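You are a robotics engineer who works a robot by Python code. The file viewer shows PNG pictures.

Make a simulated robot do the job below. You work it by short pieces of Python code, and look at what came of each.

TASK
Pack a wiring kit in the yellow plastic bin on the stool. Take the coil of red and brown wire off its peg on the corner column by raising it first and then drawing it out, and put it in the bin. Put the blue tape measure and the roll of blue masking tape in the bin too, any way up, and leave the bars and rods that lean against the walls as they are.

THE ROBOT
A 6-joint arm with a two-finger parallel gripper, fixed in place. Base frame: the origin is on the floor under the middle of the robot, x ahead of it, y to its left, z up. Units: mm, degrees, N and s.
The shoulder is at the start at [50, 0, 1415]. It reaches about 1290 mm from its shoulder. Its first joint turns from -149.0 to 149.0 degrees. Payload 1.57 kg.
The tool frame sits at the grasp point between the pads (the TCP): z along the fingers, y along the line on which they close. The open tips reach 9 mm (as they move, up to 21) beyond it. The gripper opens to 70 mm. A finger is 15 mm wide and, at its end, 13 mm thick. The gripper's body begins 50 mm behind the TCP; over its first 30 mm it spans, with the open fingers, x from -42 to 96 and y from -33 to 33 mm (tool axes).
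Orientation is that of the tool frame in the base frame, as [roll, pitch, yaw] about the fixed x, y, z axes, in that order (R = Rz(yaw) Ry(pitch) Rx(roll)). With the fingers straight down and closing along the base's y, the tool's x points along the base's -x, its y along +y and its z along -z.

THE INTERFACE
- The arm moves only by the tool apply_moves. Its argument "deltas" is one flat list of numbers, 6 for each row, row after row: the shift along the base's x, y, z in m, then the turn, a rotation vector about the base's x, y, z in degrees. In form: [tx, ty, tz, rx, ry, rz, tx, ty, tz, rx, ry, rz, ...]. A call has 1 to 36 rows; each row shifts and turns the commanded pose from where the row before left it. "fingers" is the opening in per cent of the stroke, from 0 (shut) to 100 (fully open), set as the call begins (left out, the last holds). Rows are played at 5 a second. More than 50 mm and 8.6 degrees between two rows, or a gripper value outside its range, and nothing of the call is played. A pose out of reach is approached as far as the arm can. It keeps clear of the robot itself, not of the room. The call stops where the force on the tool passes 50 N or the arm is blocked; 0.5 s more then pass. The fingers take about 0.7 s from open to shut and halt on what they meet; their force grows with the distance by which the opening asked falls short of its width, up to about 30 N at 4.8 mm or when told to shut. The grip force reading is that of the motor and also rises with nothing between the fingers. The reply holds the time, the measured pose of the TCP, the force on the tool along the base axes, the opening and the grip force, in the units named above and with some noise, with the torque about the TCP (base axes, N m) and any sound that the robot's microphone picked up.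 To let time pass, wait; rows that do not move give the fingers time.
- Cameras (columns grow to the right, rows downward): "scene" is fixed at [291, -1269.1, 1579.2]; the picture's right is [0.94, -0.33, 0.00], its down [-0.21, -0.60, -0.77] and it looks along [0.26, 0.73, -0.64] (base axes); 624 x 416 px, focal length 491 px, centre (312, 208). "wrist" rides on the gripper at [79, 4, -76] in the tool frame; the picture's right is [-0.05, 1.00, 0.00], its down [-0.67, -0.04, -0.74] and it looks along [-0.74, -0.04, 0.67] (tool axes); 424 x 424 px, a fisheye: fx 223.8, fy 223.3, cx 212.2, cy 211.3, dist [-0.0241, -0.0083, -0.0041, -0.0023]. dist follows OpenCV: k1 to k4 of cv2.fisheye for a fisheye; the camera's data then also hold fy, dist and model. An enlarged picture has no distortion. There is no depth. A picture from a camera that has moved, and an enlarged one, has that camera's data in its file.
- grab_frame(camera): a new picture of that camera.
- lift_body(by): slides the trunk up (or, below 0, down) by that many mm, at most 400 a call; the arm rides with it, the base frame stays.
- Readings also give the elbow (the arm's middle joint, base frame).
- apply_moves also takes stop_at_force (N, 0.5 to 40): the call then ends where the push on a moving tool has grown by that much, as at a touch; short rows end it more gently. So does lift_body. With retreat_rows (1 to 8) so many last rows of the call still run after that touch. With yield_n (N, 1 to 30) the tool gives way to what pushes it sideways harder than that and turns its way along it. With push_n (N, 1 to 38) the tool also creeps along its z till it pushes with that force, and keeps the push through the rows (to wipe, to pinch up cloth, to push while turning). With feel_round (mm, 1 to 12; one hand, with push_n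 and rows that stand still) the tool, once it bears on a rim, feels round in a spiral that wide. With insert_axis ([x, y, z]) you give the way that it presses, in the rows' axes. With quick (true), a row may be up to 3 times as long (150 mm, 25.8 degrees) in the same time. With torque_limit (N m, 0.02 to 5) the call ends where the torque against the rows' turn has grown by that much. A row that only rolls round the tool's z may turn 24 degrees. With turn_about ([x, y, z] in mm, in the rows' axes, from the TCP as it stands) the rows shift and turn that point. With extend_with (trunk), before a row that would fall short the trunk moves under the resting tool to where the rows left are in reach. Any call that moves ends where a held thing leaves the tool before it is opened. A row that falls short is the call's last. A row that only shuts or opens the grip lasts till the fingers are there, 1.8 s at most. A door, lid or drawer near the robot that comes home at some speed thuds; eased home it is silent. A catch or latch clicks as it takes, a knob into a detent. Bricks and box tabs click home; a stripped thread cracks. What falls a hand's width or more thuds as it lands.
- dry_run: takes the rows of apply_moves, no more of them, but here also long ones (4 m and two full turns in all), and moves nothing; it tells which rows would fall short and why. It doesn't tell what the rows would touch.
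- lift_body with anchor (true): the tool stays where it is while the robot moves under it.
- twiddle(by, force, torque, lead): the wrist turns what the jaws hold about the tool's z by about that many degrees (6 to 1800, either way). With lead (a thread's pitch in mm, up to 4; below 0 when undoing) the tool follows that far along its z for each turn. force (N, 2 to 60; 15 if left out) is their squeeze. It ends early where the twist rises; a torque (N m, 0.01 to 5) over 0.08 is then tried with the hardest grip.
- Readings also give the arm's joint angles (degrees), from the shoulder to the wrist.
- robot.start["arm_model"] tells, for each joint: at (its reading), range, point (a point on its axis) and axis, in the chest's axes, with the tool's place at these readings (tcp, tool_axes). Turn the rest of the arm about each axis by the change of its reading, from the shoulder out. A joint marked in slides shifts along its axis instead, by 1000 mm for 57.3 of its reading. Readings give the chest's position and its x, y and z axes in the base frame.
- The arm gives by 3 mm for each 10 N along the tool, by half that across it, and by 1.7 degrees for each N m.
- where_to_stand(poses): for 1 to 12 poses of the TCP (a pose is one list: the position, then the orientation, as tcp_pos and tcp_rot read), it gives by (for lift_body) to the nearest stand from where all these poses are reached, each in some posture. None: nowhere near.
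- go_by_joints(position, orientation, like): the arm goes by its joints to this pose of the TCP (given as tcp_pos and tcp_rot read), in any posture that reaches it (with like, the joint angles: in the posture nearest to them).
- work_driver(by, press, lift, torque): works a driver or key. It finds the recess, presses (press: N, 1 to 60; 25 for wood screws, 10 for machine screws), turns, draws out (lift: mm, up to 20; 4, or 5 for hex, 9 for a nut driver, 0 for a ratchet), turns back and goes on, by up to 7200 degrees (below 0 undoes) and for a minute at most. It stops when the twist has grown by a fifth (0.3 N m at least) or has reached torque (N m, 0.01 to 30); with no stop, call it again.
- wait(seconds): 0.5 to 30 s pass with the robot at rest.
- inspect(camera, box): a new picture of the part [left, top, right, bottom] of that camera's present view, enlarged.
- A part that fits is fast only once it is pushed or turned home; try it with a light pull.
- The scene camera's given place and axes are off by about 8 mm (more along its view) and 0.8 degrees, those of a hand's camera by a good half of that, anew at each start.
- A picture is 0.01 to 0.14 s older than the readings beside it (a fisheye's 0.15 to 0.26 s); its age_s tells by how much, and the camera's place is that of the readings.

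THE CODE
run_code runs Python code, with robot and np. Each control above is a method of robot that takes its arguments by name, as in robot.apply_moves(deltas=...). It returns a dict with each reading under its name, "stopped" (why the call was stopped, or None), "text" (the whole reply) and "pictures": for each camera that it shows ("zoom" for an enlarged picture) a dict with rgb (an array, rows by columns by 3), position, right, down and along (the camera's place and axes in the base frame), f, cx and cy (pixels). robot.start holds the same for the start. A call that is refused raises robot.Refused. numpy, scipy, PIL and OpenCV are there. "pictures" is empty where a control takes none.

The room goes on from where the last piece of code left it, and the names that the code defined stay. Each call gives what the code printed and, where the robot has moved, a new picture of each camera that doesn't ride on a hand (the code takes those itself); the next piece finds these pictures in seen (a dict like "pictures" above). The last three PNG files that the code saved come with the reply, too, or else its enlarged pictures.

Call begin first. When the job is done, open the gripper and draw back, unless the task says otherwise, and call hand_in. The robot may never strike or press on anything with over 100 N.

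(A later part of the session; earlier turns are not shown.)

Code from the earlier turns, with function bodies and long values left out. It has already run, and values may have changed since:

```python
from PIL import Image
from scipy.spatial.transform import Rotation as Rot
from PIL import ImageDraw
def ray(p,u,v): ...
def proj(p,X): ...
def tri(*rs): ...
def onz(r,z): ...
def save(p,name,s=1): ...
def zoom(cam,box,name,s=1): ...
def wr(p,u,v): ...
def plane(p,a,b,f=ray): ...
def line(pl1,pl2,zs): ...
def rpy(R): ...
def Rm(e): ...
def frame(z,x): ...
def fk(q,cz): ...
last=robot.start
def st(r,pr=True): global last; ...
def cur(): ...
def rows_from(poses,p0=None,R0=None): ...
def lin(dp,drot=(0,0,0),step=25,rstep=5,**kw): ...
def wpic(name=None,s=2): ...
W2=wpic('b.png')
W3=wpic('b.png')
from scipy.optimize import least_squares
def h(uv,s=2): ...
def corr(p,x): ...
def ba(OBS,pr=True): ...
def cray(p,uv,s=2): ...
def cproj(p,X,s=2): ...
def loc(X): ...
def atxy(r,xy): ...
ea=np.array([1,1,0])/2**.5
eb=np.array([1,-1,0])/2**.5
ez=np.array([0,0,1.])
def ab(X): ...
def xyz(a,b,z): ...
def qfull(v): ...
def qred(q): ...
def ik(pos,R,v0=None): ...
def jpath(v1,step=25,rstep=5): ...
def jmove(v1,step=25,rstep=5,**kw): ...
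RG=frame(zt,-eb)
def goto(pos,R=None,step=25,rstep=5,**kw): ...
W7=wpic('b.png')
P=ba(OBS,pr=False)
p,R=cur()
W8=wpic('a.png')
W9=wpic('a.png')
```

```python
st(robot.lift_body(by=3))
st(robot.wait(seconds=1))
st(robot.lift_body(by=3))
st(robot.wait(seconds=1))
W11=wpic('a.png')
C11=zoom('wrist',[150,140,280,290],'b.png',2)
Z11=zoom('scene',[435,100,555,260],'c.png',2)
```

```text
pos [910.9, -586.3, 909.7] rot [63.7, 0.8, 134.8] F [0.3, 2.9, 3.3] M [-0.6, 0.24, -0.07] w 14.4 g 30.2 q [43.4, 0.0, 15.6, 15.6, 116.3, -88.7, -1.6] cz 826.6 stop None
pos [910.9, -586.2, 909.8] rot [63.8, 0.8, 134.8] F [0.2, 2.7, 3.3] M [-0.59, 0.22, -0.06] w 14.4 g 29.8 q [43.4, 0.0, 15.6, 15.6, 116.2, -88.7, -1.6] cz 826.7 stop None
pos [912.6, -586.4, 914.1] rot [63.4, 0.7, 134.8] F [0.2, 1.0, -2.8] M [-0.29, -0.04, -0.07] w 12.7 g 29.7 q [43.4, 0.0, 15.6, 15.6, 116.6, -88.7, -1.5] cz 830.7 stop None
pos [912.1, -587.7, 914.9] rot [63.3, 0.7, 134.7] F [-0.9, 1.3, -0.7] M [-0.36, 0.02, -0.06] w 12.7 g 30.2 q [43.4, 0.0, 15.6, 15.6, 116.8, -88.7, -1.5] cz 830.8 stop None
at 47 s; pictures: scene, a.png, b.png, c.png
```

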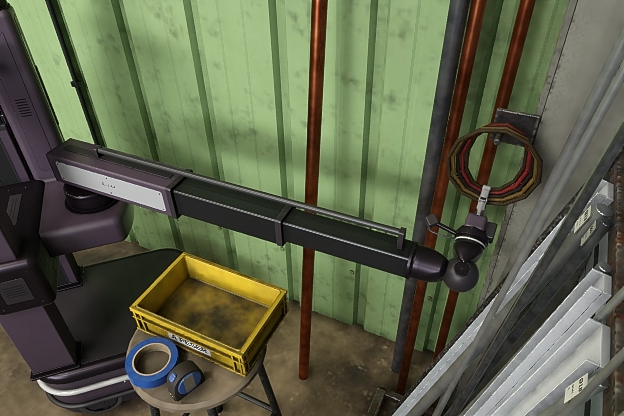

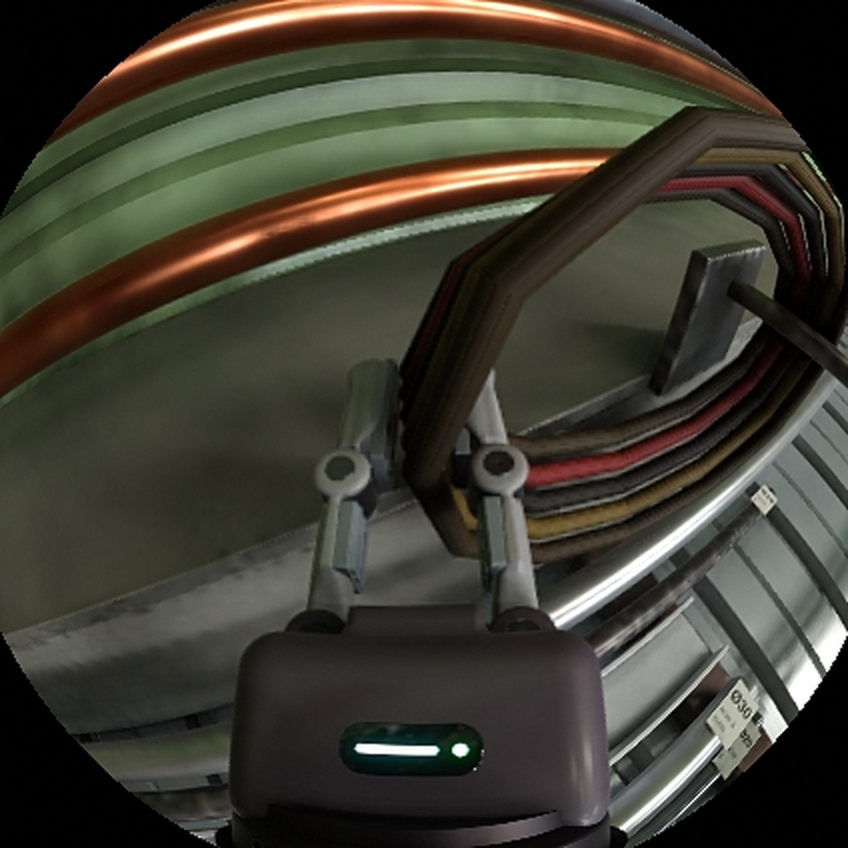

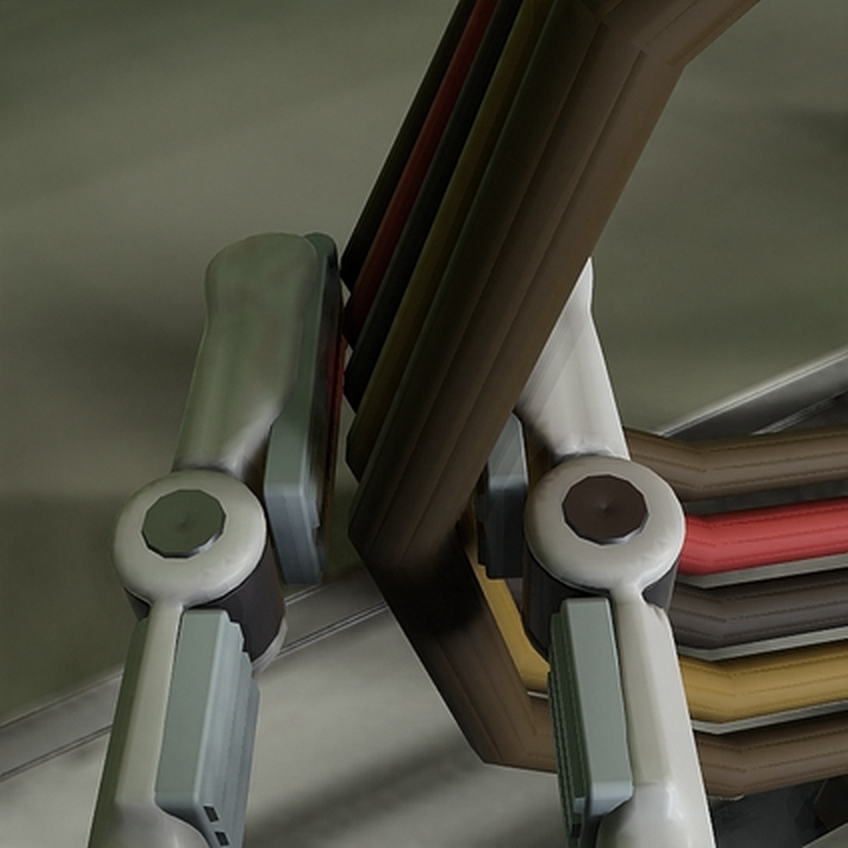

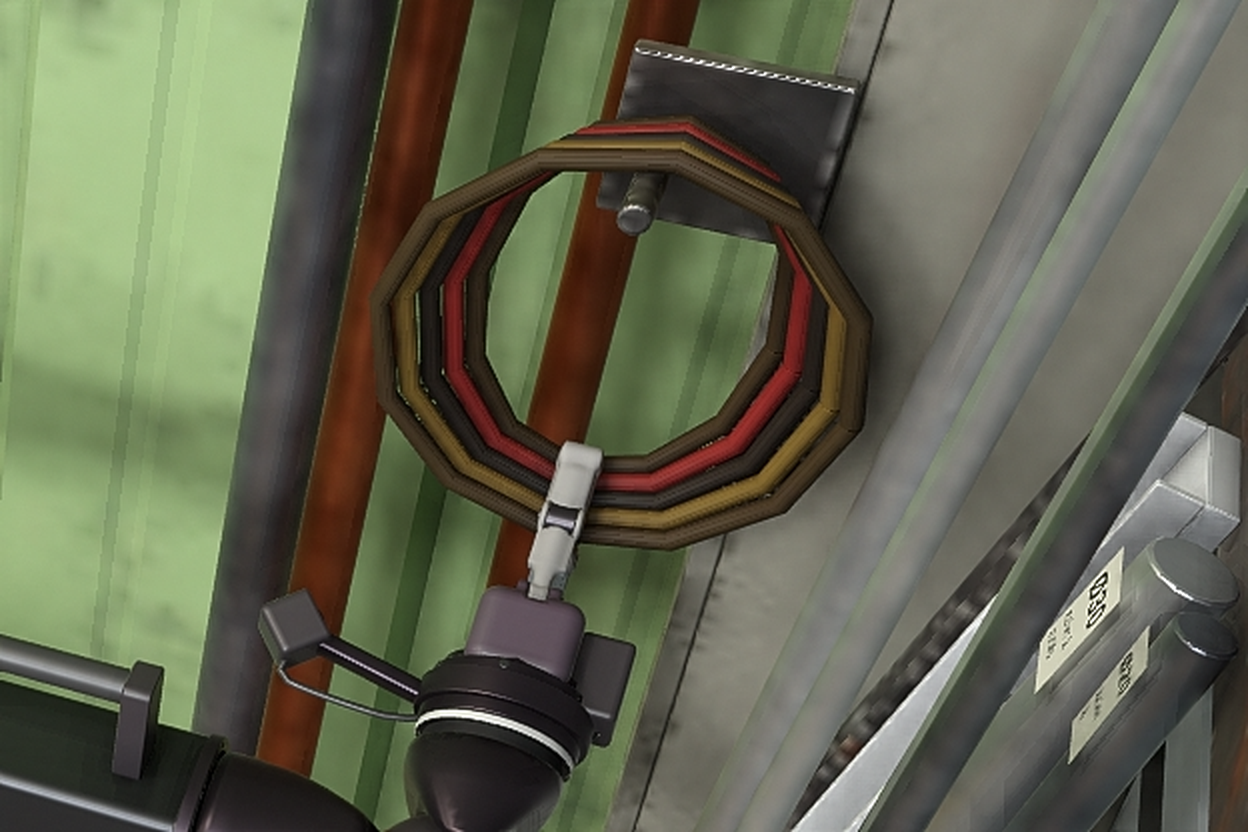

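```python
st(robot.lift_body(by=15,stop_at_force=12))
st(robot.wait(seconds=1.5))
W12=wpic('a.png')
Z12=zoom('scene',[435,90,555,250],'c.png',2)
```

```text
pos [912.0, -586.9, 931.2] rot [63.0, 0.3, 134.7] F [0.9, -0.4, -5.0] M [0.07, -0.03, -0.01] w 12.0 g 29.9 q [43.4, 0.0, 15.6, 15.6, 117.0, -88.6, -1.1] cz 846.5 stop None
pos [911.9, -586.9, 931.3] rot [63.0, 0.3, 134.7] F [-0.5, -0.1, -5.8] M [0.08, -0.01, -0.03] w 12.0 g 29.7 q [43.4, 0.0, 15.6, 15.6, 117.0, -88.6, -1.1] cz 846.5 stop None
at 50 s; pictures: scene, a.png, c.png
```

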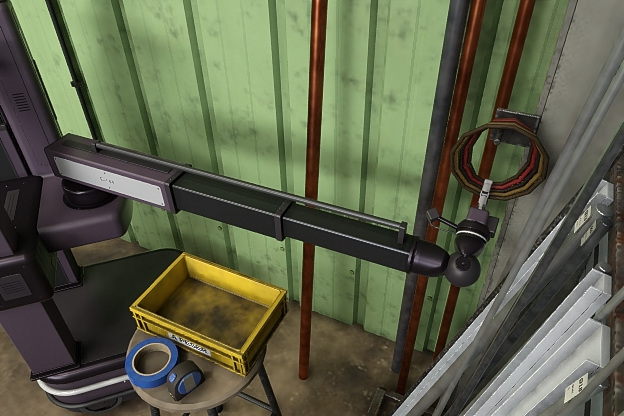

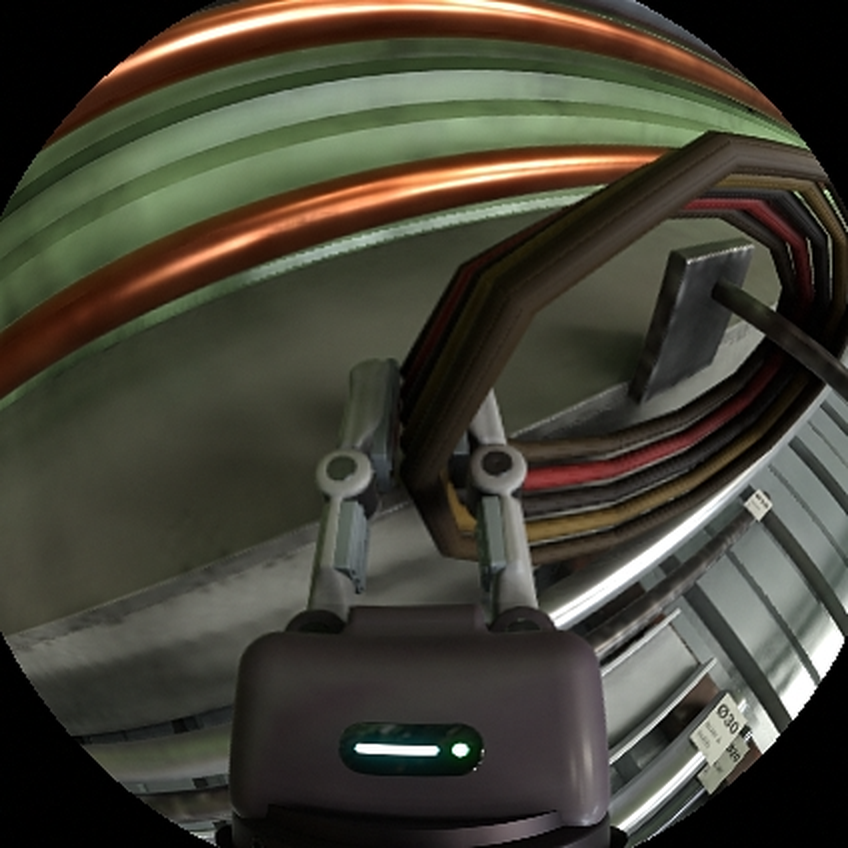

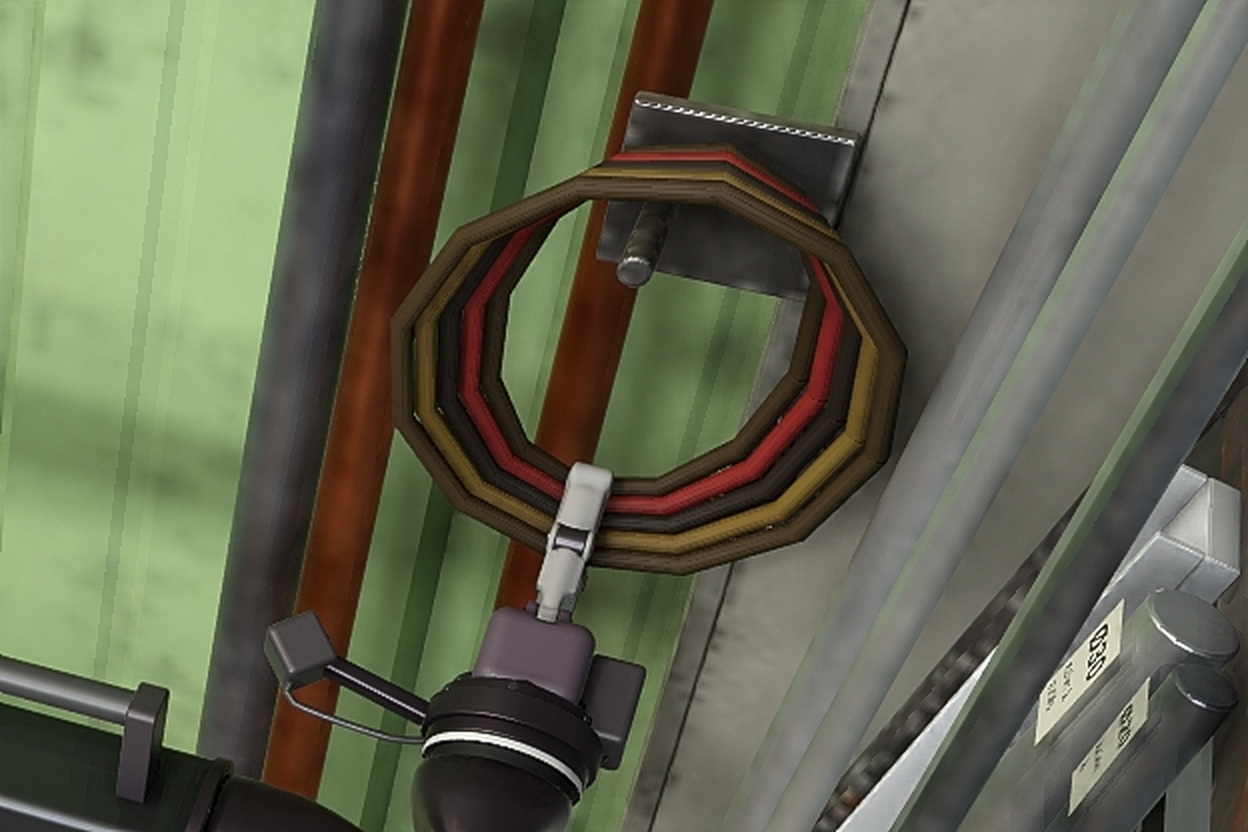

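```python
V=np.array([P['v%d'%i] for i in range(12)]);c0=V.mean(0);vt=np.linalg.svd(V-c0)[2]
n0=vt[2]*np.sign(vt[2][0]); e2=P['v7']-P['v1'];e2-=n0*(e2@n0);e2/=np.linalg.norm(e2);e1=np.cross(e2,n0)
print([loc(v) for v in V]);print([loc(P['b%d'%i]) for i in range(6)])
ang=np.radians(-60-30*np.arange(12))
MOD=np.array([[[(90-8*k)*np.cos(t),(99.5-2.7*k)*np.sin(t),7.7*k] for t in ang] for k in range(5)])
R0c=np.column_stack([e1,e2,n0]);print(np.linalg.det(R0c))
def fitcoil(obs,Rinit,cinit):
    def res(x):
        R=Rot.from_rotvec(x[:3]).as_matrix()@Rinit;out=[]
        for p,k,i,uv in obs: out+=list((cproj(p,R@MOD[k,i]+x[3:])-uv)/max(2,p['f']*.003))
        return np.array(out)
    s=least_squares(res,np.r_[0,0,0,cinit],loss='soft_l1',x_scale='jac');print('rms',np.sqrt(np.mean(s.fun**2)))
    return Rot.from_rotvec(s.x[:3]).as_matrix()@Rinit,s.x[3:]
obs=[(Z12,0,i,uv) for i,uv in {0:(467,503),2:(683,565),3:(800,530),4:(878,455),5:(893,355),6:(835,248),7:(722,190),8:(583,187),9:(460,238),10:(402,322),11:(402,418)}.items()]
obs+=[(Z12,4,i,uv) for i,uv in {4:(800,380),3:(740,447),2:(660,485),0:(520,450),11:(492,380),10:(500,295)}.items()]
obs+=[(W12,0,0,(512,308)),(W12,0,11,(722,148)),(W12,0,1,(425,480)),(W12,0,2,(450,548))]
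Rc,cc=fitcoil(obs,R0c,c0+[0,0,15])
p,R=cur();HR=R.T@Rc;Hc=R.T@(cc-p)
print(HR.round(2).tolist(),Hc)
def coilpts(p,R,Hm=None):
    HR_,Hc_=(HR,Hc) if Hm is None else Hm
    M=np.concatenate([MOD*(1-t)+np.roll(MOD,-1,1)*t for t in np.arange(0,1,.1)],1).reshape(-1,3)
    return (M@HR_.T+Hc_)@R.T+p
print([ab(Rc@MOD[k,i]+cc) for k,i in [(0,7),(4,7),(0,4),(0,10),(0,1),(4,1)]])
pg=np.linspace(P['pegbase'],P['peg'],30)
from scipy.spatial.distance import cdist
for dz in (0,10,20,30,40,50,60):
    print(dz,[round(cdist(coilpts(p+dz*ez-ea*da,R),pg).min()-10.5) for da in range(0,130,15)])
def overlay(pic,name,p,R,s=2):
    im=Image.fromarray(pic['rgb']);im=im.resize((im.width*s,im.height*s),Image.LANCZOS);d=ImageDraw.Draw(im)
    for k in (0,4):
        for i in range(12):
            u,v=cproj(pic,R@(HR@MOD[k,i]+Hc)+p,s);d.ellipse([u-3,v-3,u+3,v+3],fill='cyan' if k==0 else 'magenta')
    im.save(name)
overlay(W12,'a.png',p,R);overlay(Z12,'b.png',p,R)
```

```text
[array([ 44.7, -87.2,  -0. ]), array([ -0.9, -99.6,  -0.1]), array([-45.7, -86.2,  -0.3]), array([-78.4, -49. ,   0.8]), array([-89.5,   0. ,  -0.2]), array([-77.8,  50.4,   0. ]), array([-44.5,  87.5,  -0.5]), array([-0.9, 99.8,  0.4]), array([45.6, 86.7,  0.1]), array([78.8, 49.3, -0.3]), array([90. , -0.3,  0.6]), array([ 78.6, -51.5,  -0.3])]
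[array([-56.3,   0.6,  30.3]), array([-49.8, -45.3,  31.3]), array([-29.4, -76.1,  30.1]), array([ -0.7, -89.6,  31.6]), array([ 26.7, -78.7,  33.1]), array([ 49.3, -44.3,  29.7])]
0.9999999999999999
rms 1.2332922860217912
[[0.99, -0.11, 0.06], [0.13, 0.95, -0.3], [-0.02, 0.3, 0.95]] [-14.6  91.3  16.1]
[array([ 186.5, 1084.5, 1117.6]), array([ 218.5, 1081.8, 1112.2]), array([ 208.9, 1163.1, 1011.2]), array([ 196.4,  984.4, 1028.8]), array([ 218.9, 1063. ,  922.4]), array([ 247.4, 1062.6,  938.2])]
0 [10, 8, 5, 3, 0, 3, 15, 30, 44]
10 [18, 16, 14, 12, 9, 11, 20, 33, 47]
20 [24, 22, 21, 19, 17, 18, 25, 36, 49]
30 [30, 29, 27, 25, 24, 24, 30, 39, 51]
40 [34, 33, 33, 32, 30, 30, 35, 43, 53]
50 [37, 36, 36, 35, 34, 34, 37, 44, 54]
60 [40, 39, 38, 38, 37, 36, 39, 46, 55]
at 50 s; pictures: a.png, b.png
```

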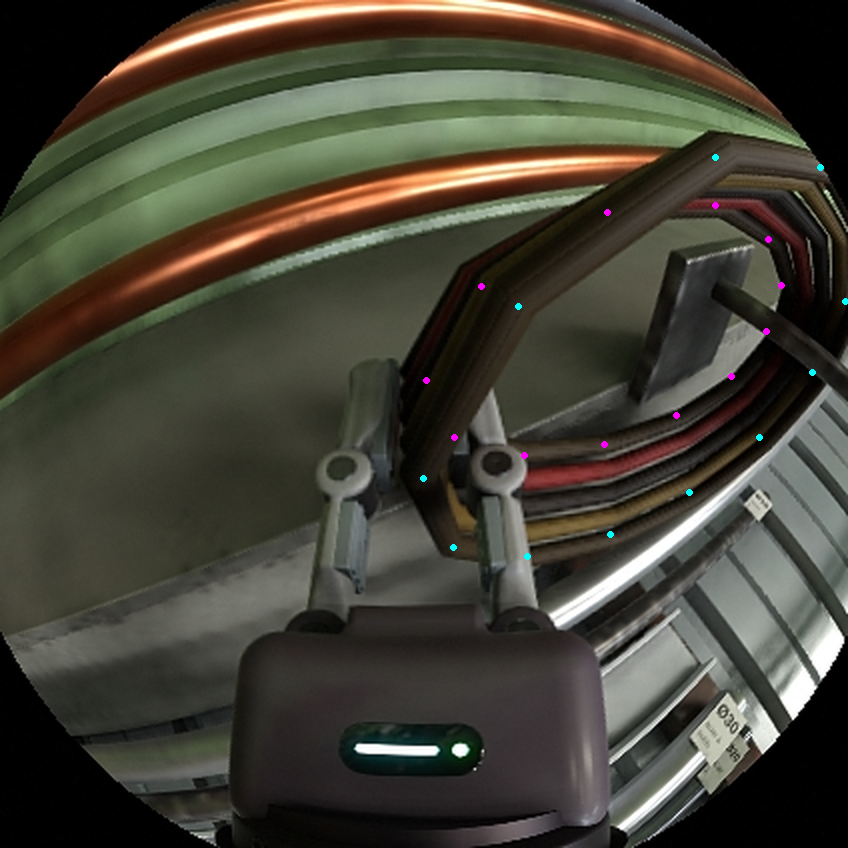

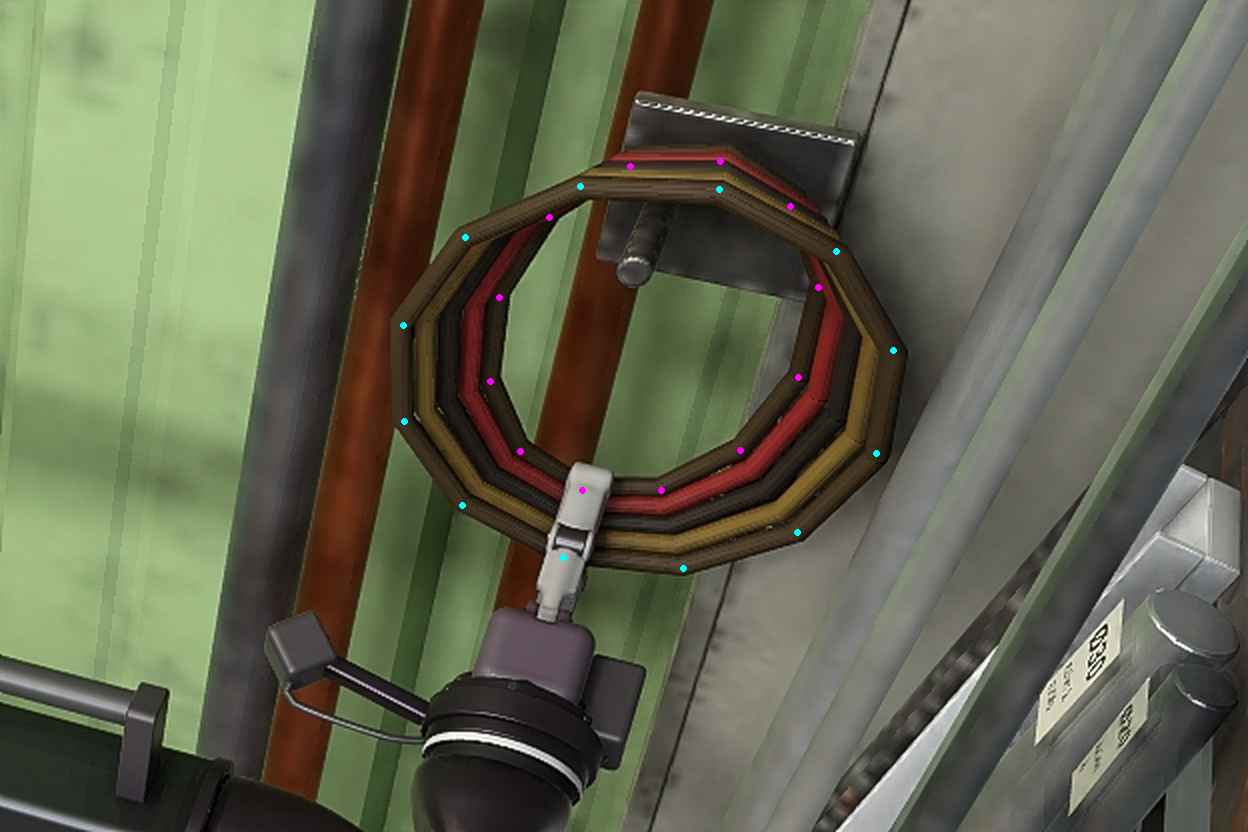

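```python
def cplane(p,a,b):
    o,d1=cray(p,a);_,d2=cray(p,b);n=np.cross(d1,d2);return o,n/np.linalg.norm(n)
zs=[800,900,1000,1100,1200]
print('shiny',[ab(x) for x in line(cplane(W7,(330,505),(620,392)),cplane(W3,(378,450),(358,590)),zs)])
print('shiny',[ab(x) for x in line(cplane(W7,(330,505),(620,392)),cplane(W2,(440,420),(432,590)),zs)])
print('rebar',[ab(x) for x in line(cplane(W7,(300,572),(680,440)),cplane(W3,(372,370),(310,585)),zs)])
for a in [((835,700),(1150,40)),((930,560),(1235,60)),((900,740),(1240,205))]:
    print(a)
    for b in [((130,470),(65,700)),((190,400),(82,700)),((185,490),(108,740)),((190,550),(135,720))]:
        L=line(cplane(Z12,*a),cplane(W3,*b),[0,1000,1100]);print('   ',[ab(x) for x in L])
st(robot.lift_body(by=30,stop_at_force=8))
Z13=zoom('scene',[435,80,555,240],'c.png',2)
```

```text
shiny [array([ 169.9, 1119.2,  800. ]), array([ 166.3, 1125.1,  900. ]), array([ 162.7, 1130.9, 1000. ]), array([ 159.2, 1136.7, 1100. ]), array([ 155.6, 1142.6, 1200. ])]
shiny [array([ 225. , 1199.6,  800. ]), array([ 218.8, 1201.7,  900. ]), array([ 212.6, 1203.7, 1000. ]), array([ 206.5, 1205.8, 1100. ]), array([ 200.3, 1207.8, 1200. ])]
rebar [array([ 171.8, 1153.8,  800. ]), array([ 173.1, 1187.9,  900. ]), array([ 174.4, 1222. , 1000. ]), array([ 175.8, 1256.1, 1100. ]), array([ 177.1, 1290.2, 1200. ])]
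((835, 700), (1150, 40))
    [array([ -20.1, 1077.9,    0. ]), array([ -37.7, 1151.7, 1000. ]), array([ -39.4, 1159.1, 1100. ])]
    [array([  36.1, 1085.8,    0. ]), array([ -14.8, 1154.9, 1000. ]), array([ -19.9, 1161.9, 1100. ])]
    [array([  97. , 1094.3,    0. ]), array([  17.3, 1159.4, 1000. ]), array([   9.3, 1166. , 1100. ])]
    [array([ 158.4, 1102.9,    0. ]), array([  44.9, 1163.3, 1000. ]), array([  33.5, 1169.3, 1100. ])]
((930, 560), (1235, 60))
    [array([-17. , 998.1,   0. ]), array([ -37.5, 1147.8, 1000. ]), array([ -39.6, 1162.8, 1100. ])]
    [array([  36. , 1008.8,    0. ]), array([ -14.8, 1152.4, 1000. ]), array([ -19.9, 1166.8, 1100. ])]
    [array([  91.5, 1020. ,    0. ]), array([  17.3, 1158.9, 1000. ]), array([   9.8, 1172.8, 1100. ])]
    [array([ 149.5, 1031.8,    0. ]), array([  45. , 1164.5, 1000. ]), array([  34.6, 1177.8, 1100. ])]
((900, 740), (1240, 205))
    [array([ -17.8, 1020.4,    0. ]), array([ -38.3, 1166.9, 1000. ]), array([ -40.3, 1181.6, 1100. ])]
    [array([  36. , 1032.7,    0. ]), array([ -14.8, 1172.3, 1000. ]), array([ -19.9, 1186.3, 1100. ])]
    [array([  93.4, 1045.9,    0. ]), array([  18.8, 1180. , 1000. ]), array([  11.4, 1193.5, 1100. ])]
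    [array([ 153. , 1059.6,    0. ]), array([  47.8, 1186.7, 1000. ]), array([  37.3, 1199.4, 1100. ])]
pos [912.6, -586.2, 960.8] rot [63.0, 0.3, 134.7] F [0.0, -0.7, -5.9] M [0.09, -0.03, 0.02] w 12.0 g 30.0 q [43.4, 0.0, 15.6, 15.6, 117.0, -88.6, -1.1] cz 877.4 stop None
at 53 s; pictures: scene, c.png
```

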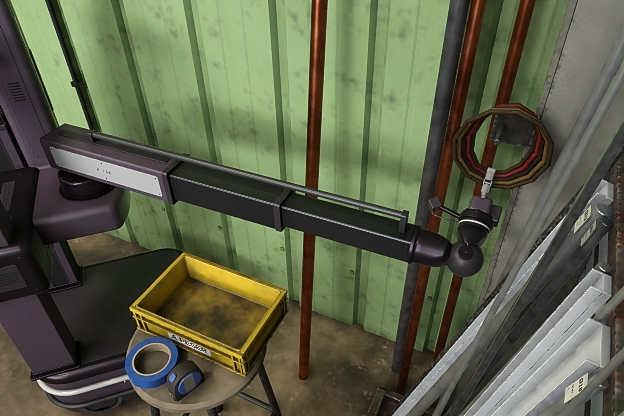

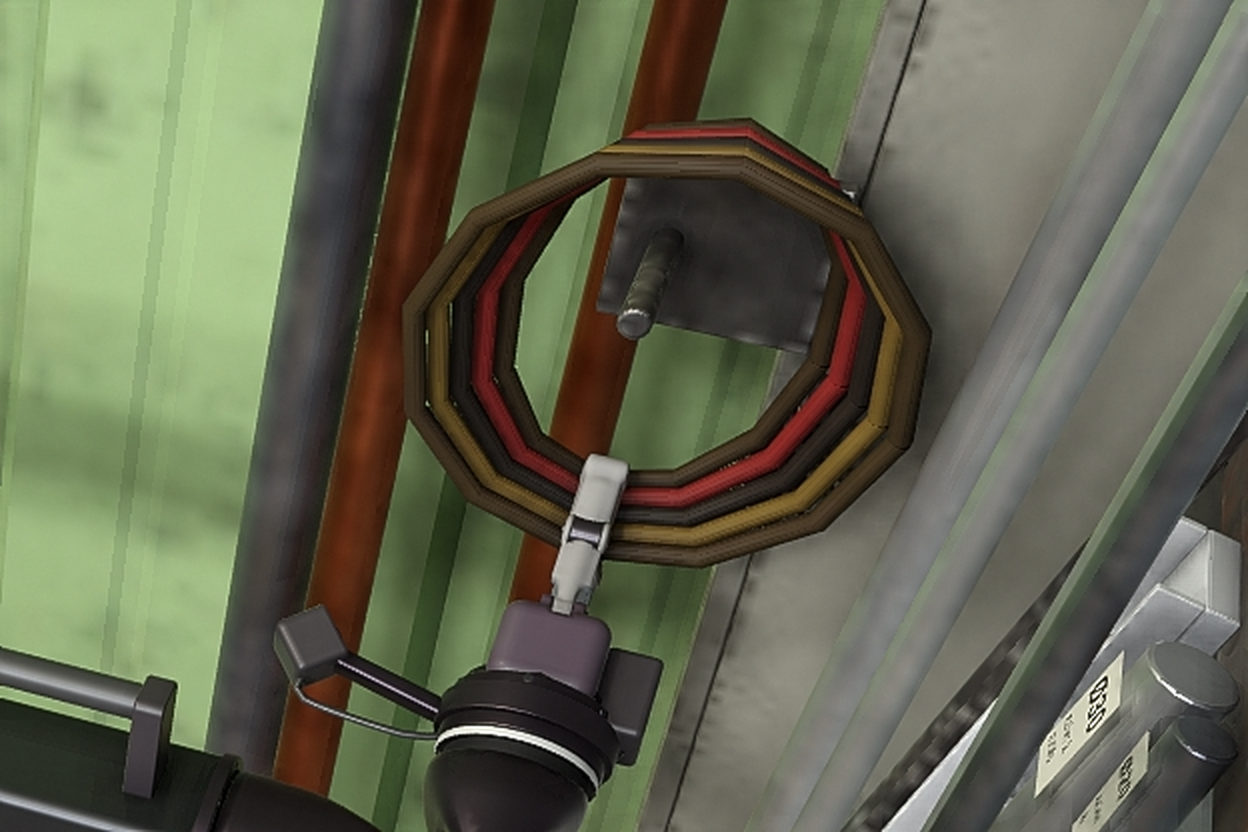

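```python
p,R=cur()
print([round(cdist(coilpts(xyz(a,b,p[2]),R),pg).min()-10.5) for a,b in [(230,1059),(205,1040),(170,1037),(150,1036),(130,1035),(110,1035),(90,1000)]])
r=goto(xyz(205,1040,0),R,step=6,stop_at_force=5)
if not r['stopped']: r=goto(xyz(105,1033,0),R,step=6,stop_at_force=5)
Z14=zoom('scene',[400,90,560,280],'c.png',2)
W14=wpic('a.png')
```

```text
[31, 29, 23, 22, 30, 45, 52]
pos [879.4, -591.6, 960.2] rot [62.8, 0.3, 134.8] F [-0.1, 0.7, -4.9] M [0.05, -0.01, 0.02] w 12.0 g 29.9 q [44.9, 0.0, 15.0, 15.0, 117.2, -89.9, -0.4] cz 877.4 stop None
ab [ 203.5 1040.2  960.2]
pos [804.2, -655.8, 961.8] rot [62.9, 0.2, 134.8] F [-0.3, 1.5, -4.5] M [0.08, -0.04, 0.01] w 12.0 g 30.3 q [50.5, 0.0, 14.9, 14.9, 117.2, -94.9, 2.1] cz 877.4 stop None
ab [ 104.9 1032.4  961.8]
at 60 s; pictures: scene, c.png, a.png
```

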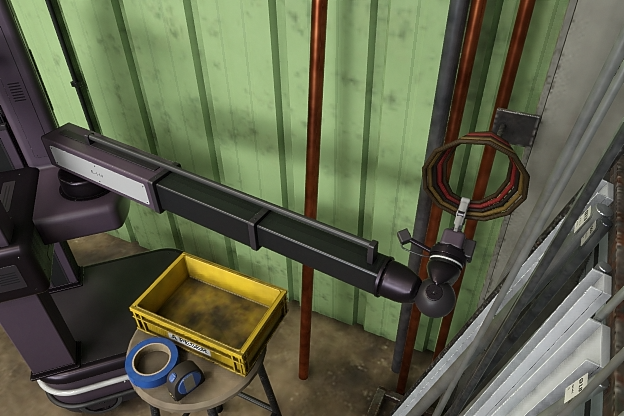

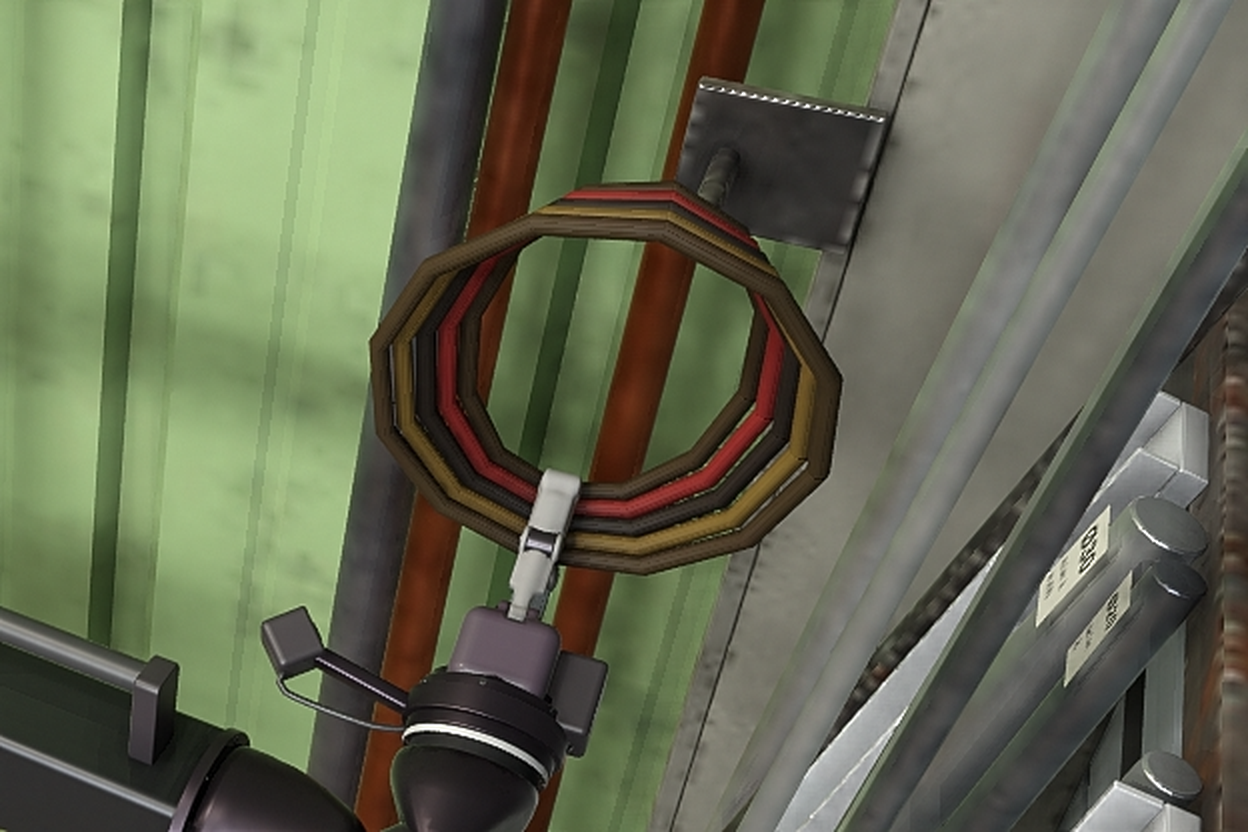

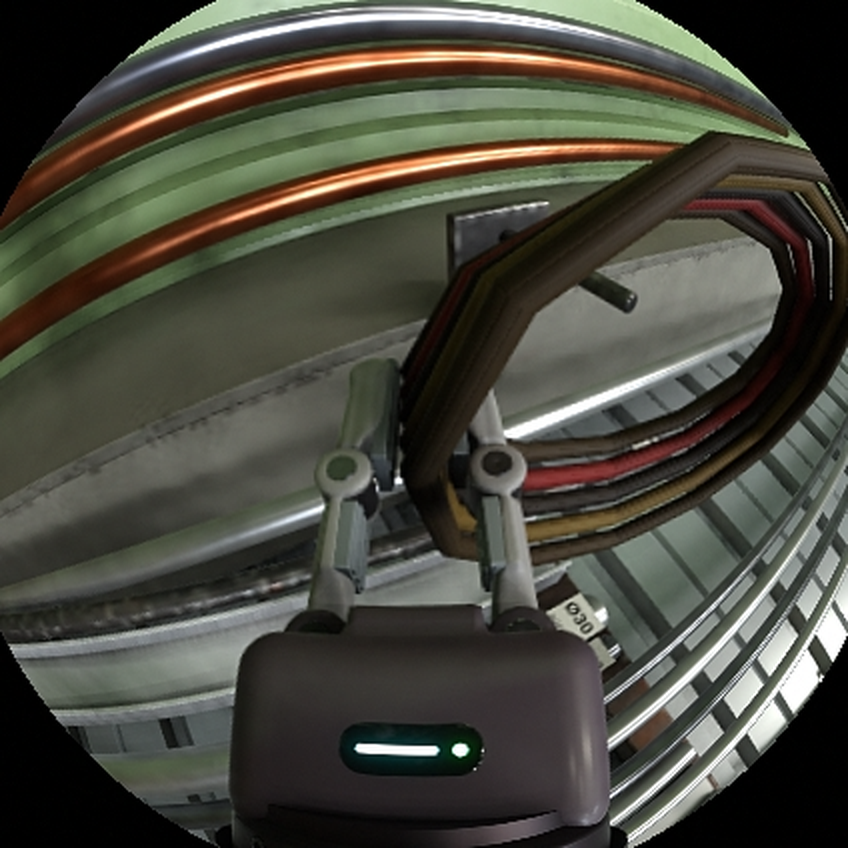

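```python
p,R=cur()
goto(xyz(40,860,0),R,step=12)
from scipy.optimize import minimize
BIN=dict(a0=-214.5,a1=-37.5,b0=415.5,b1=691.5,zf=633.,zr=705.)
MP=np.concatenate([MOD*(1-t)+np.roll(MOD,-1,1)*t for t in (0,.25,.5,.75)],1).reshape(-1,3)
AB=np.array([ea,eb,ez])
def bindist(X):
    Q=X@AB.T;B=BIN;up=np.maximum(Q[:,2]-B['zr'],0);out=[Q[:,2]-B['zf']]
    for d in (Q[:,0]-B['a0'],B['a1']-Q[:,0],Q[:,1]-B['b0'],B['b1']-Q[:,1]):
        out.append(np.where(d>0,np.hypot(d,up),np.where(up>0,up,np.maximum(d,Q[:,2]-B['zr']))))
    return np.array(out)
Rflat=np.column_stack([-ea,-eb,-ez]);print(np.linalg.det(Rflat))
def Rplace(yaw,roll,pitch): return Rot.from_rotvec(np.radians(pitch)*ea).as_matrix()@Rot.from_rotvec(np.radians(roll)*eb).as_matrix()@Rot.from_rotvec(np.radians(yaw)*ez).as_matrix()@Rflat
def cpts(x): return MP@Rplace(*x[3:]).T+xyz(*x[:3])
for yaw in (-30,-14,0,14,30):
  for roll in (-20,20):
    s=minimize(lambda x:cpts(x)[:,2].mean()+0.01*x[1],[-126,530,690,yaw,roll,0],constraints={'type':'ineq','fun':lambda x:(bindist(cpts(x))-4.6).ravel()},method='SLSQP',options={'maxiter':200})
    X=cpts(s.x);Rt=Rplace(*s.x[3:])@HR.T;pt=xyz(*s.x[:3])-Rt@Hc
    print(yaw,roll,s.x,'com',round(X[:,2].mean()),'top',round(X[:,2].max()+4.5),'bmax',round((X@eb).max()+4.5),'tcp',ab(pt),ik(pt,Rt,[58,5,0,-105,-90])[:2],s.success)
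```

```text
pos [636.5, -579.2, 961.4] rot [63.4, 0.5, 134.7] F [-0.8, 0.6, -4.6] M [0.07, -0.06, 0.02] w 12.0 g 30.0 q [56.1, 0.0, 10.3, 10.3, 117.1, -99.9, 4.5] cz 878.9 stop None
ab [ 40.5 859.6 961.4]
0.9999999999999999
-30 -20 [-126.3  517.1  683.   -13.2  -16.     0.9] com 668 top 712 bmax 619 tcp [-153.2  606.7  676.4] (array([  58.9,    4.8,  -14.7, -104.5,  -97.4]), np.float64(850.4799548713271)) True
-30 20 [-125.7  517.1  683.   -13.2   16.    -0.9] com 668 top 712 bmax 619 tcp [-145.7  607.1  665.7] (array([  66.5,    5.4,   13.9, -112.5, -105.2]), np.float64(832.524109448327)) True
-14 -20 [-126.3  517.1  683.   -13.2  -16.     0.9] com 668 top 712 bmax 619 tcp [-153.2  606.7  676.4] (array([  58.9,    4.8,  -14.7, -104.5,  -97.4]), np.float64(850.4799548752454)) True
-14 20 [-125.7  517.1  683.   -13.2   16.    -0.9] com 668 top 712 bmax 619 tcp [-145.7  607.1  665.7] (array([  66.5,    5.4,   13.9, -112.5, -105.2]), np.float64(832.524109450324)) True
0 -20 [-128.5  519.6  683.8   -0.   -16.7   -0. ] com 669 top 714 bmax 624 tcp [-135.2  612.5  672.8] (array([  56. ,    4.7,  -18.5, -104.2, -107.8]), np.float64(843.7579825935082)) True
0 20 [-123.5  519.6  683.8   -0.    16.7   -0. ] com 669 top 714 bmax 624 tcp [-123.1  612.5  670.9] (array([  63.6,    5.4,   11.3, -112.2, -116. ]), np.float64(839.7662291327149)) True
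14 -20 [-126.3  517.1  683.    13.2  -16.    -0.9] com 668 top 712 bmax 619 tcp [-112.4  608.5  667.5] (array([  53.2,    4.4,  -21. , -103.6, -118.4]), np.float64(836.2858017589417)) True
14 20 [-125.7  517.1  683.    13.2   16.     0.9] com 668 top 712 bmax 619 tcp [-104.9  608.2  674.6] (array([  61. ,    5. ,    7.5, -111. , -127.2]), np.float64(846.7249286903183)) True
30 -20 [-126.3  517.1  683.    13.2  -16.    -0.9] com 668 top 712 bmax 619 tcp [-112.4  608.5  667.5] (array([  53.2,    4.4,  -21. , -103.6, -118.4]), np.float64(836.2858017586112)) True
30 20 [-125.7  517.1  683.    13.2   16.     0.9] com 668 top 712 bmax 619 tcp [-104.9  608.2  674.6] (array([  61. ,    5. ,    7.5, -111. , -127.2]), np.float64(846.7249286904388)) True
at 64 s; pictures: scene
```

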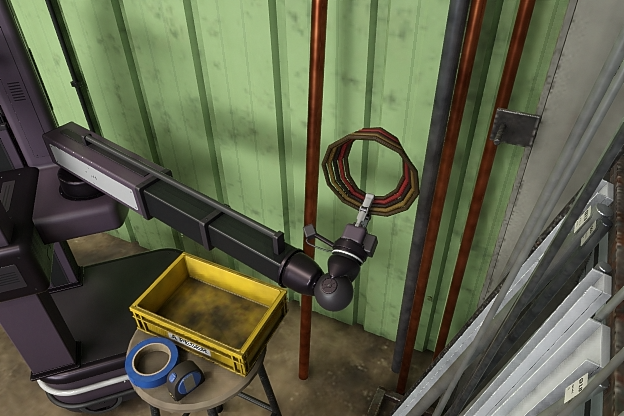

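```python
st(robot.lift_body(by=110))
jmove([61,5.6,117,-90,0],step=12,rstep=3)
jmove([61,5.6,80,-90,0],step=10,rstep=3)
st(robot.wait(seconds=1))
W15=wpic();p,R=cur();overlay(W15,'a.png',p,R)
jmove([61,5.6,55,-90,0],step=8,rstep=2.5)
st(robot.wait(seconds=1))
W16=wpic();p,R=cur();overlay(W16,'b.png',p,R)
```

```text
pos [636.8, -580.8, 1070.3] rot [63.1, 0.4, 134.8] F [0.0, -0.5, -5.0] M [0.1, -0.01, -0.02] w 12.0 g 29.7 q [56.1, 0.0, 10.3, 10.3, 117.3, -99.9, 4.6] cz 987.6 stop None
pos [522.4, -511.8, 1070.9] rot [63.0, -0.2, 119.1] F [-0.1, -0.8, -4.9] M [0.08, -0.04, 0.02] w 12.0 g 29.8 q [61.0, 0.0, 5.6, 5.6, 117.0, -90.0, 0.3] cz 987.9 stop None
pos [539.0, -503.1, 953.7] rot [100.4, 0.5, 119.1] F [0.5, 0.4, -4.9] M [-0.05, 0.2, 0.0] w 12.0 g 29.3 q [61.0, 0.0, 5.6, 5.6, 79.7, -89.9, -0.5] cz 987.2 stop None
pos [539.0, -503.0, 953.7] rot [100.4, 0.5, 119.1] F [-0.5, 0.3, -4.8] M [-0.05, 0.16, -0.01] w 12.0 g 29.8 q [61.0, 0.0, 5.6, 5.6, 79.7, -89.9, -0.5] cz 987.2 stop None
pos [510.3, -517.9, 878.3] rot [124.6, 0.0, 119.0] F [-0.1, 0.8, -5.1] M [-0.15, 0.31, -0.01] w 12.0 g 29.9 q [61.1, 0.0, 5.6, 5.6, 55.4, -90.1, -0.1] cz 984.5 stop None
pos [510.4, -517.8, 878.4] rot [124.6, 0.0, 119.0] F [0.3, 0.1, -5.3] M [-0.15, 0.34, -0.03] w 12.0 g 30.0 q [61.1, 0.0, 5.6, 5.6, 55.4, -90.1, -0.1] cz 984.5 stop None
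at 78 s; pictures: scene, a.png, b.png
```

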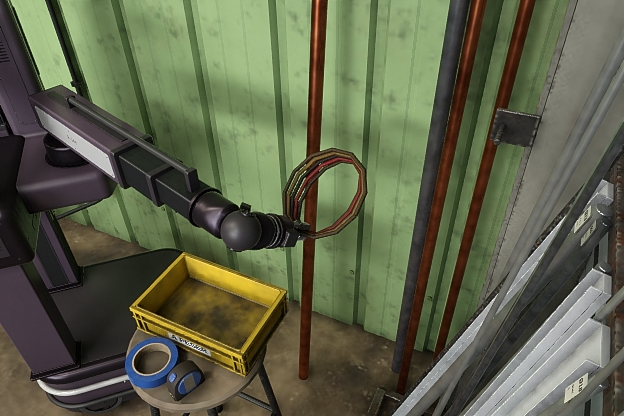

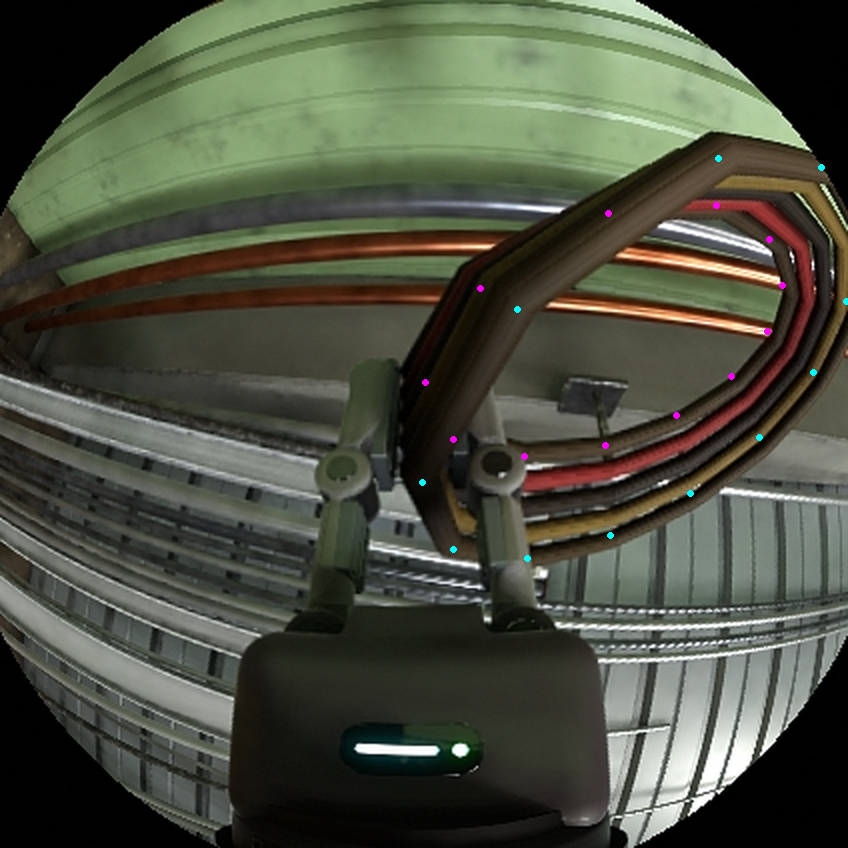

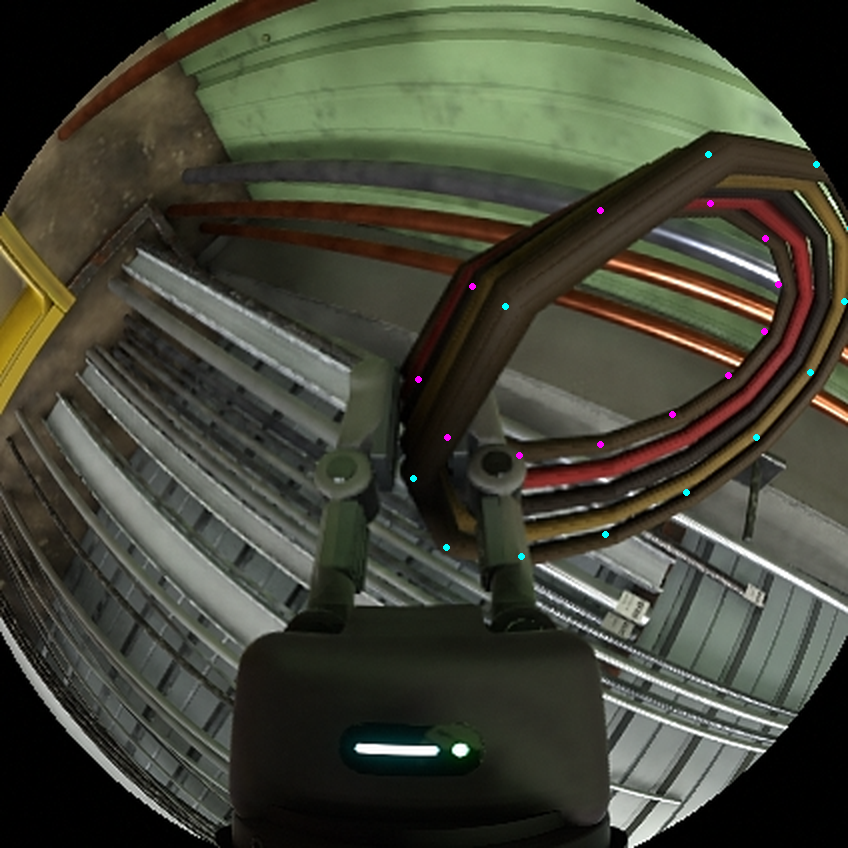

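```python
st(robot.lift_body(by=50))
jmove([61,5.6,30,-90,0],step=8,rstep=2.5)
st(robot.wait(seconds=1))
if abs(last['width']-12)<1:
    jmove([61,5.6,8,-90,0],step=8,rstep=2.5)
    st(robot.wait(seconds=1))
W17=wpic();p,R=cur();overlay(W17,'b.png',p,R)
```

```text
pos [510.7, -517.7, 929.2] rot [124.4, 0.0, 119.1] F [-0.8, 0.4, -4.6] M [-0.11, 0.35, -0.01] w 12.0 g 29.7 q [61.1, 0.0, 5.6, 5.6, 55.6, -90.1, -0.1] cz 1034.6 stop None
pos [458.8, -545.6, 873.1] rot [150.1, 0.1, 118.9] F [0.6, -0.1, -5.0] M [-0.19, 0.43, 0.0] w 12.0 g 30.2 q [61.0, 0.0, 5.6, 5.6, 29.9, -89.9, 0.1] cz 1036.3 stop None
pos [458.9, -545.7, 873.2] rot [150.1, 0.0, 118.9] F [0.0, -0.4, -5.0] M [-0.18, 0.42, -0.01] w 12.0 g 30.0 q [61.0, 0.0, 5.6, 5.6, 29.9, -89.9, 0.0] cz 1036.3 stop None
pos [400.1, -578.9, 852.7] rot [171.9, -0.2, 118.8] F [-0.1, -0.2, -5.8] M [-0.18, 0.42, 0.04] w 12.0 g 29.7 q [61.0, 0.0, 5.6, 5.6, 8.1, -90.1, 0.1] cz 1036.7 stop None
pos [400.2, -578.9, 852.7] rot [171.9, -0.2, 118.8] F [-0.9, -0.2, -4.9] M [-0.2, 0.43, -0.03] w 12.0 g 29.7 q [61.0, 0.0, 5.6, 5.6, 8.1, -90.1, 0.1] cz 1036.7 stop None
at 86 s; pictures: scene, b.png
```

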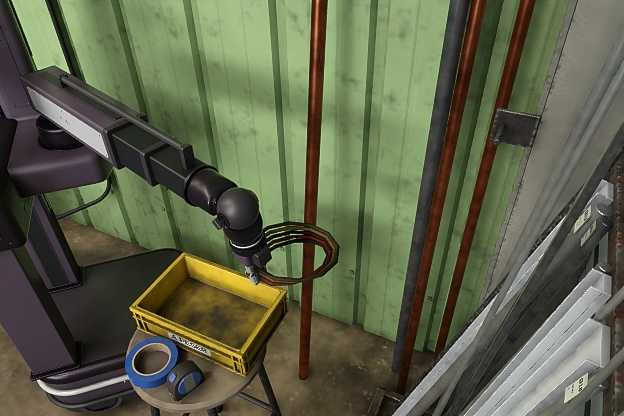

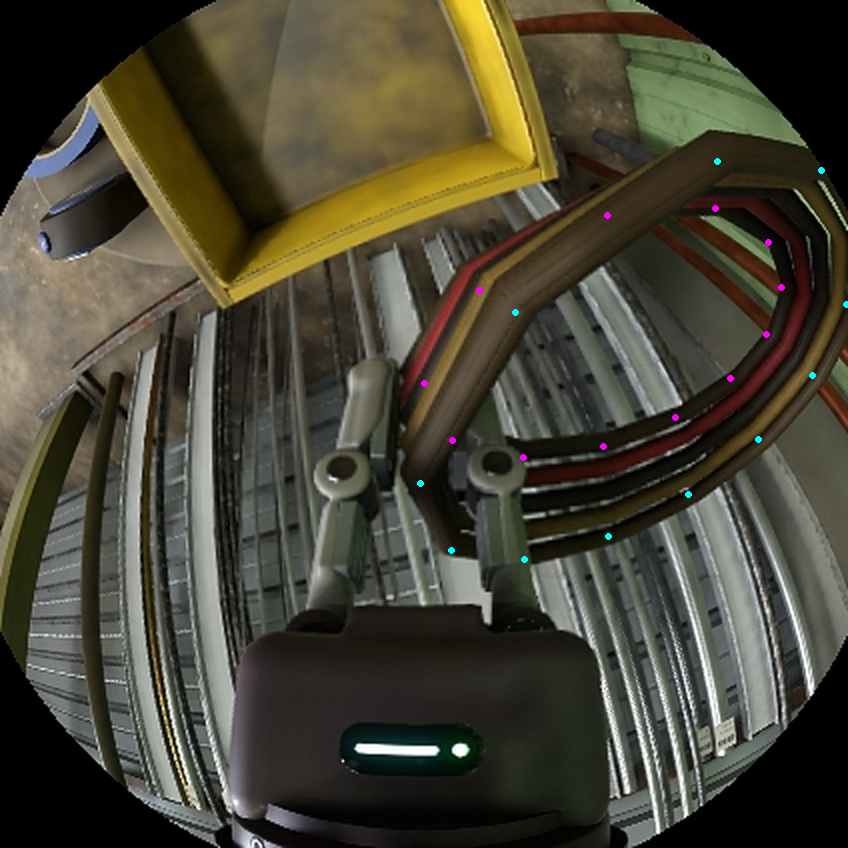

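```python
jmove([61,5.6,0,-90,-45],step=8,rstep=3)
W18=wpic('a.png')
jmove([60,5.2,0,-95,-97],step=8,rstep=3)
jmove([58.9,4.8,-14.7,-104.5,-97.4],step=8,rstep=2.5)
W19=wpic('b.png')
Z19=zoom('scene',[110,190,320,400],'c.png',2)
```

```text
pos [377.2, -590.8, 851.9] rot [-179.9, 0.2, 163.5] F [0.1, -0.2, -4.9] M [-0.38, 0.18, 0.01] w 12.0 g 30.2 q [61.0, 0.0, 5.6, 5.6, 0.1, -89.8, -44.5] cz 1038.7 stop None
pos [372.7, -557.0, 851.1] rot [175.3, 0.5, -143.0] F [-0.1, 0.4, -5.4] M [-0.37, -0.27, 0.02] w 12.0 g 30.3 q [59.9, 0.0, 5.1, 5.1, -0.1, -94.8, -97.1] cz 1038.2 stop None
pos [360.0, -552.8, 853.4] rot [172.5, -2.5, -142.4] F [-1.1, -0.1, -4.8] M [-0.38, -0.25, -0.01] w 12.0 g 30.3 q [59.7, 0.0, 5.0, 5.0, -3.6, -97.1, -97.3] cz 1038.2 stop None
at 96 s; pictures: scene, a.png, b.png, c.png
```

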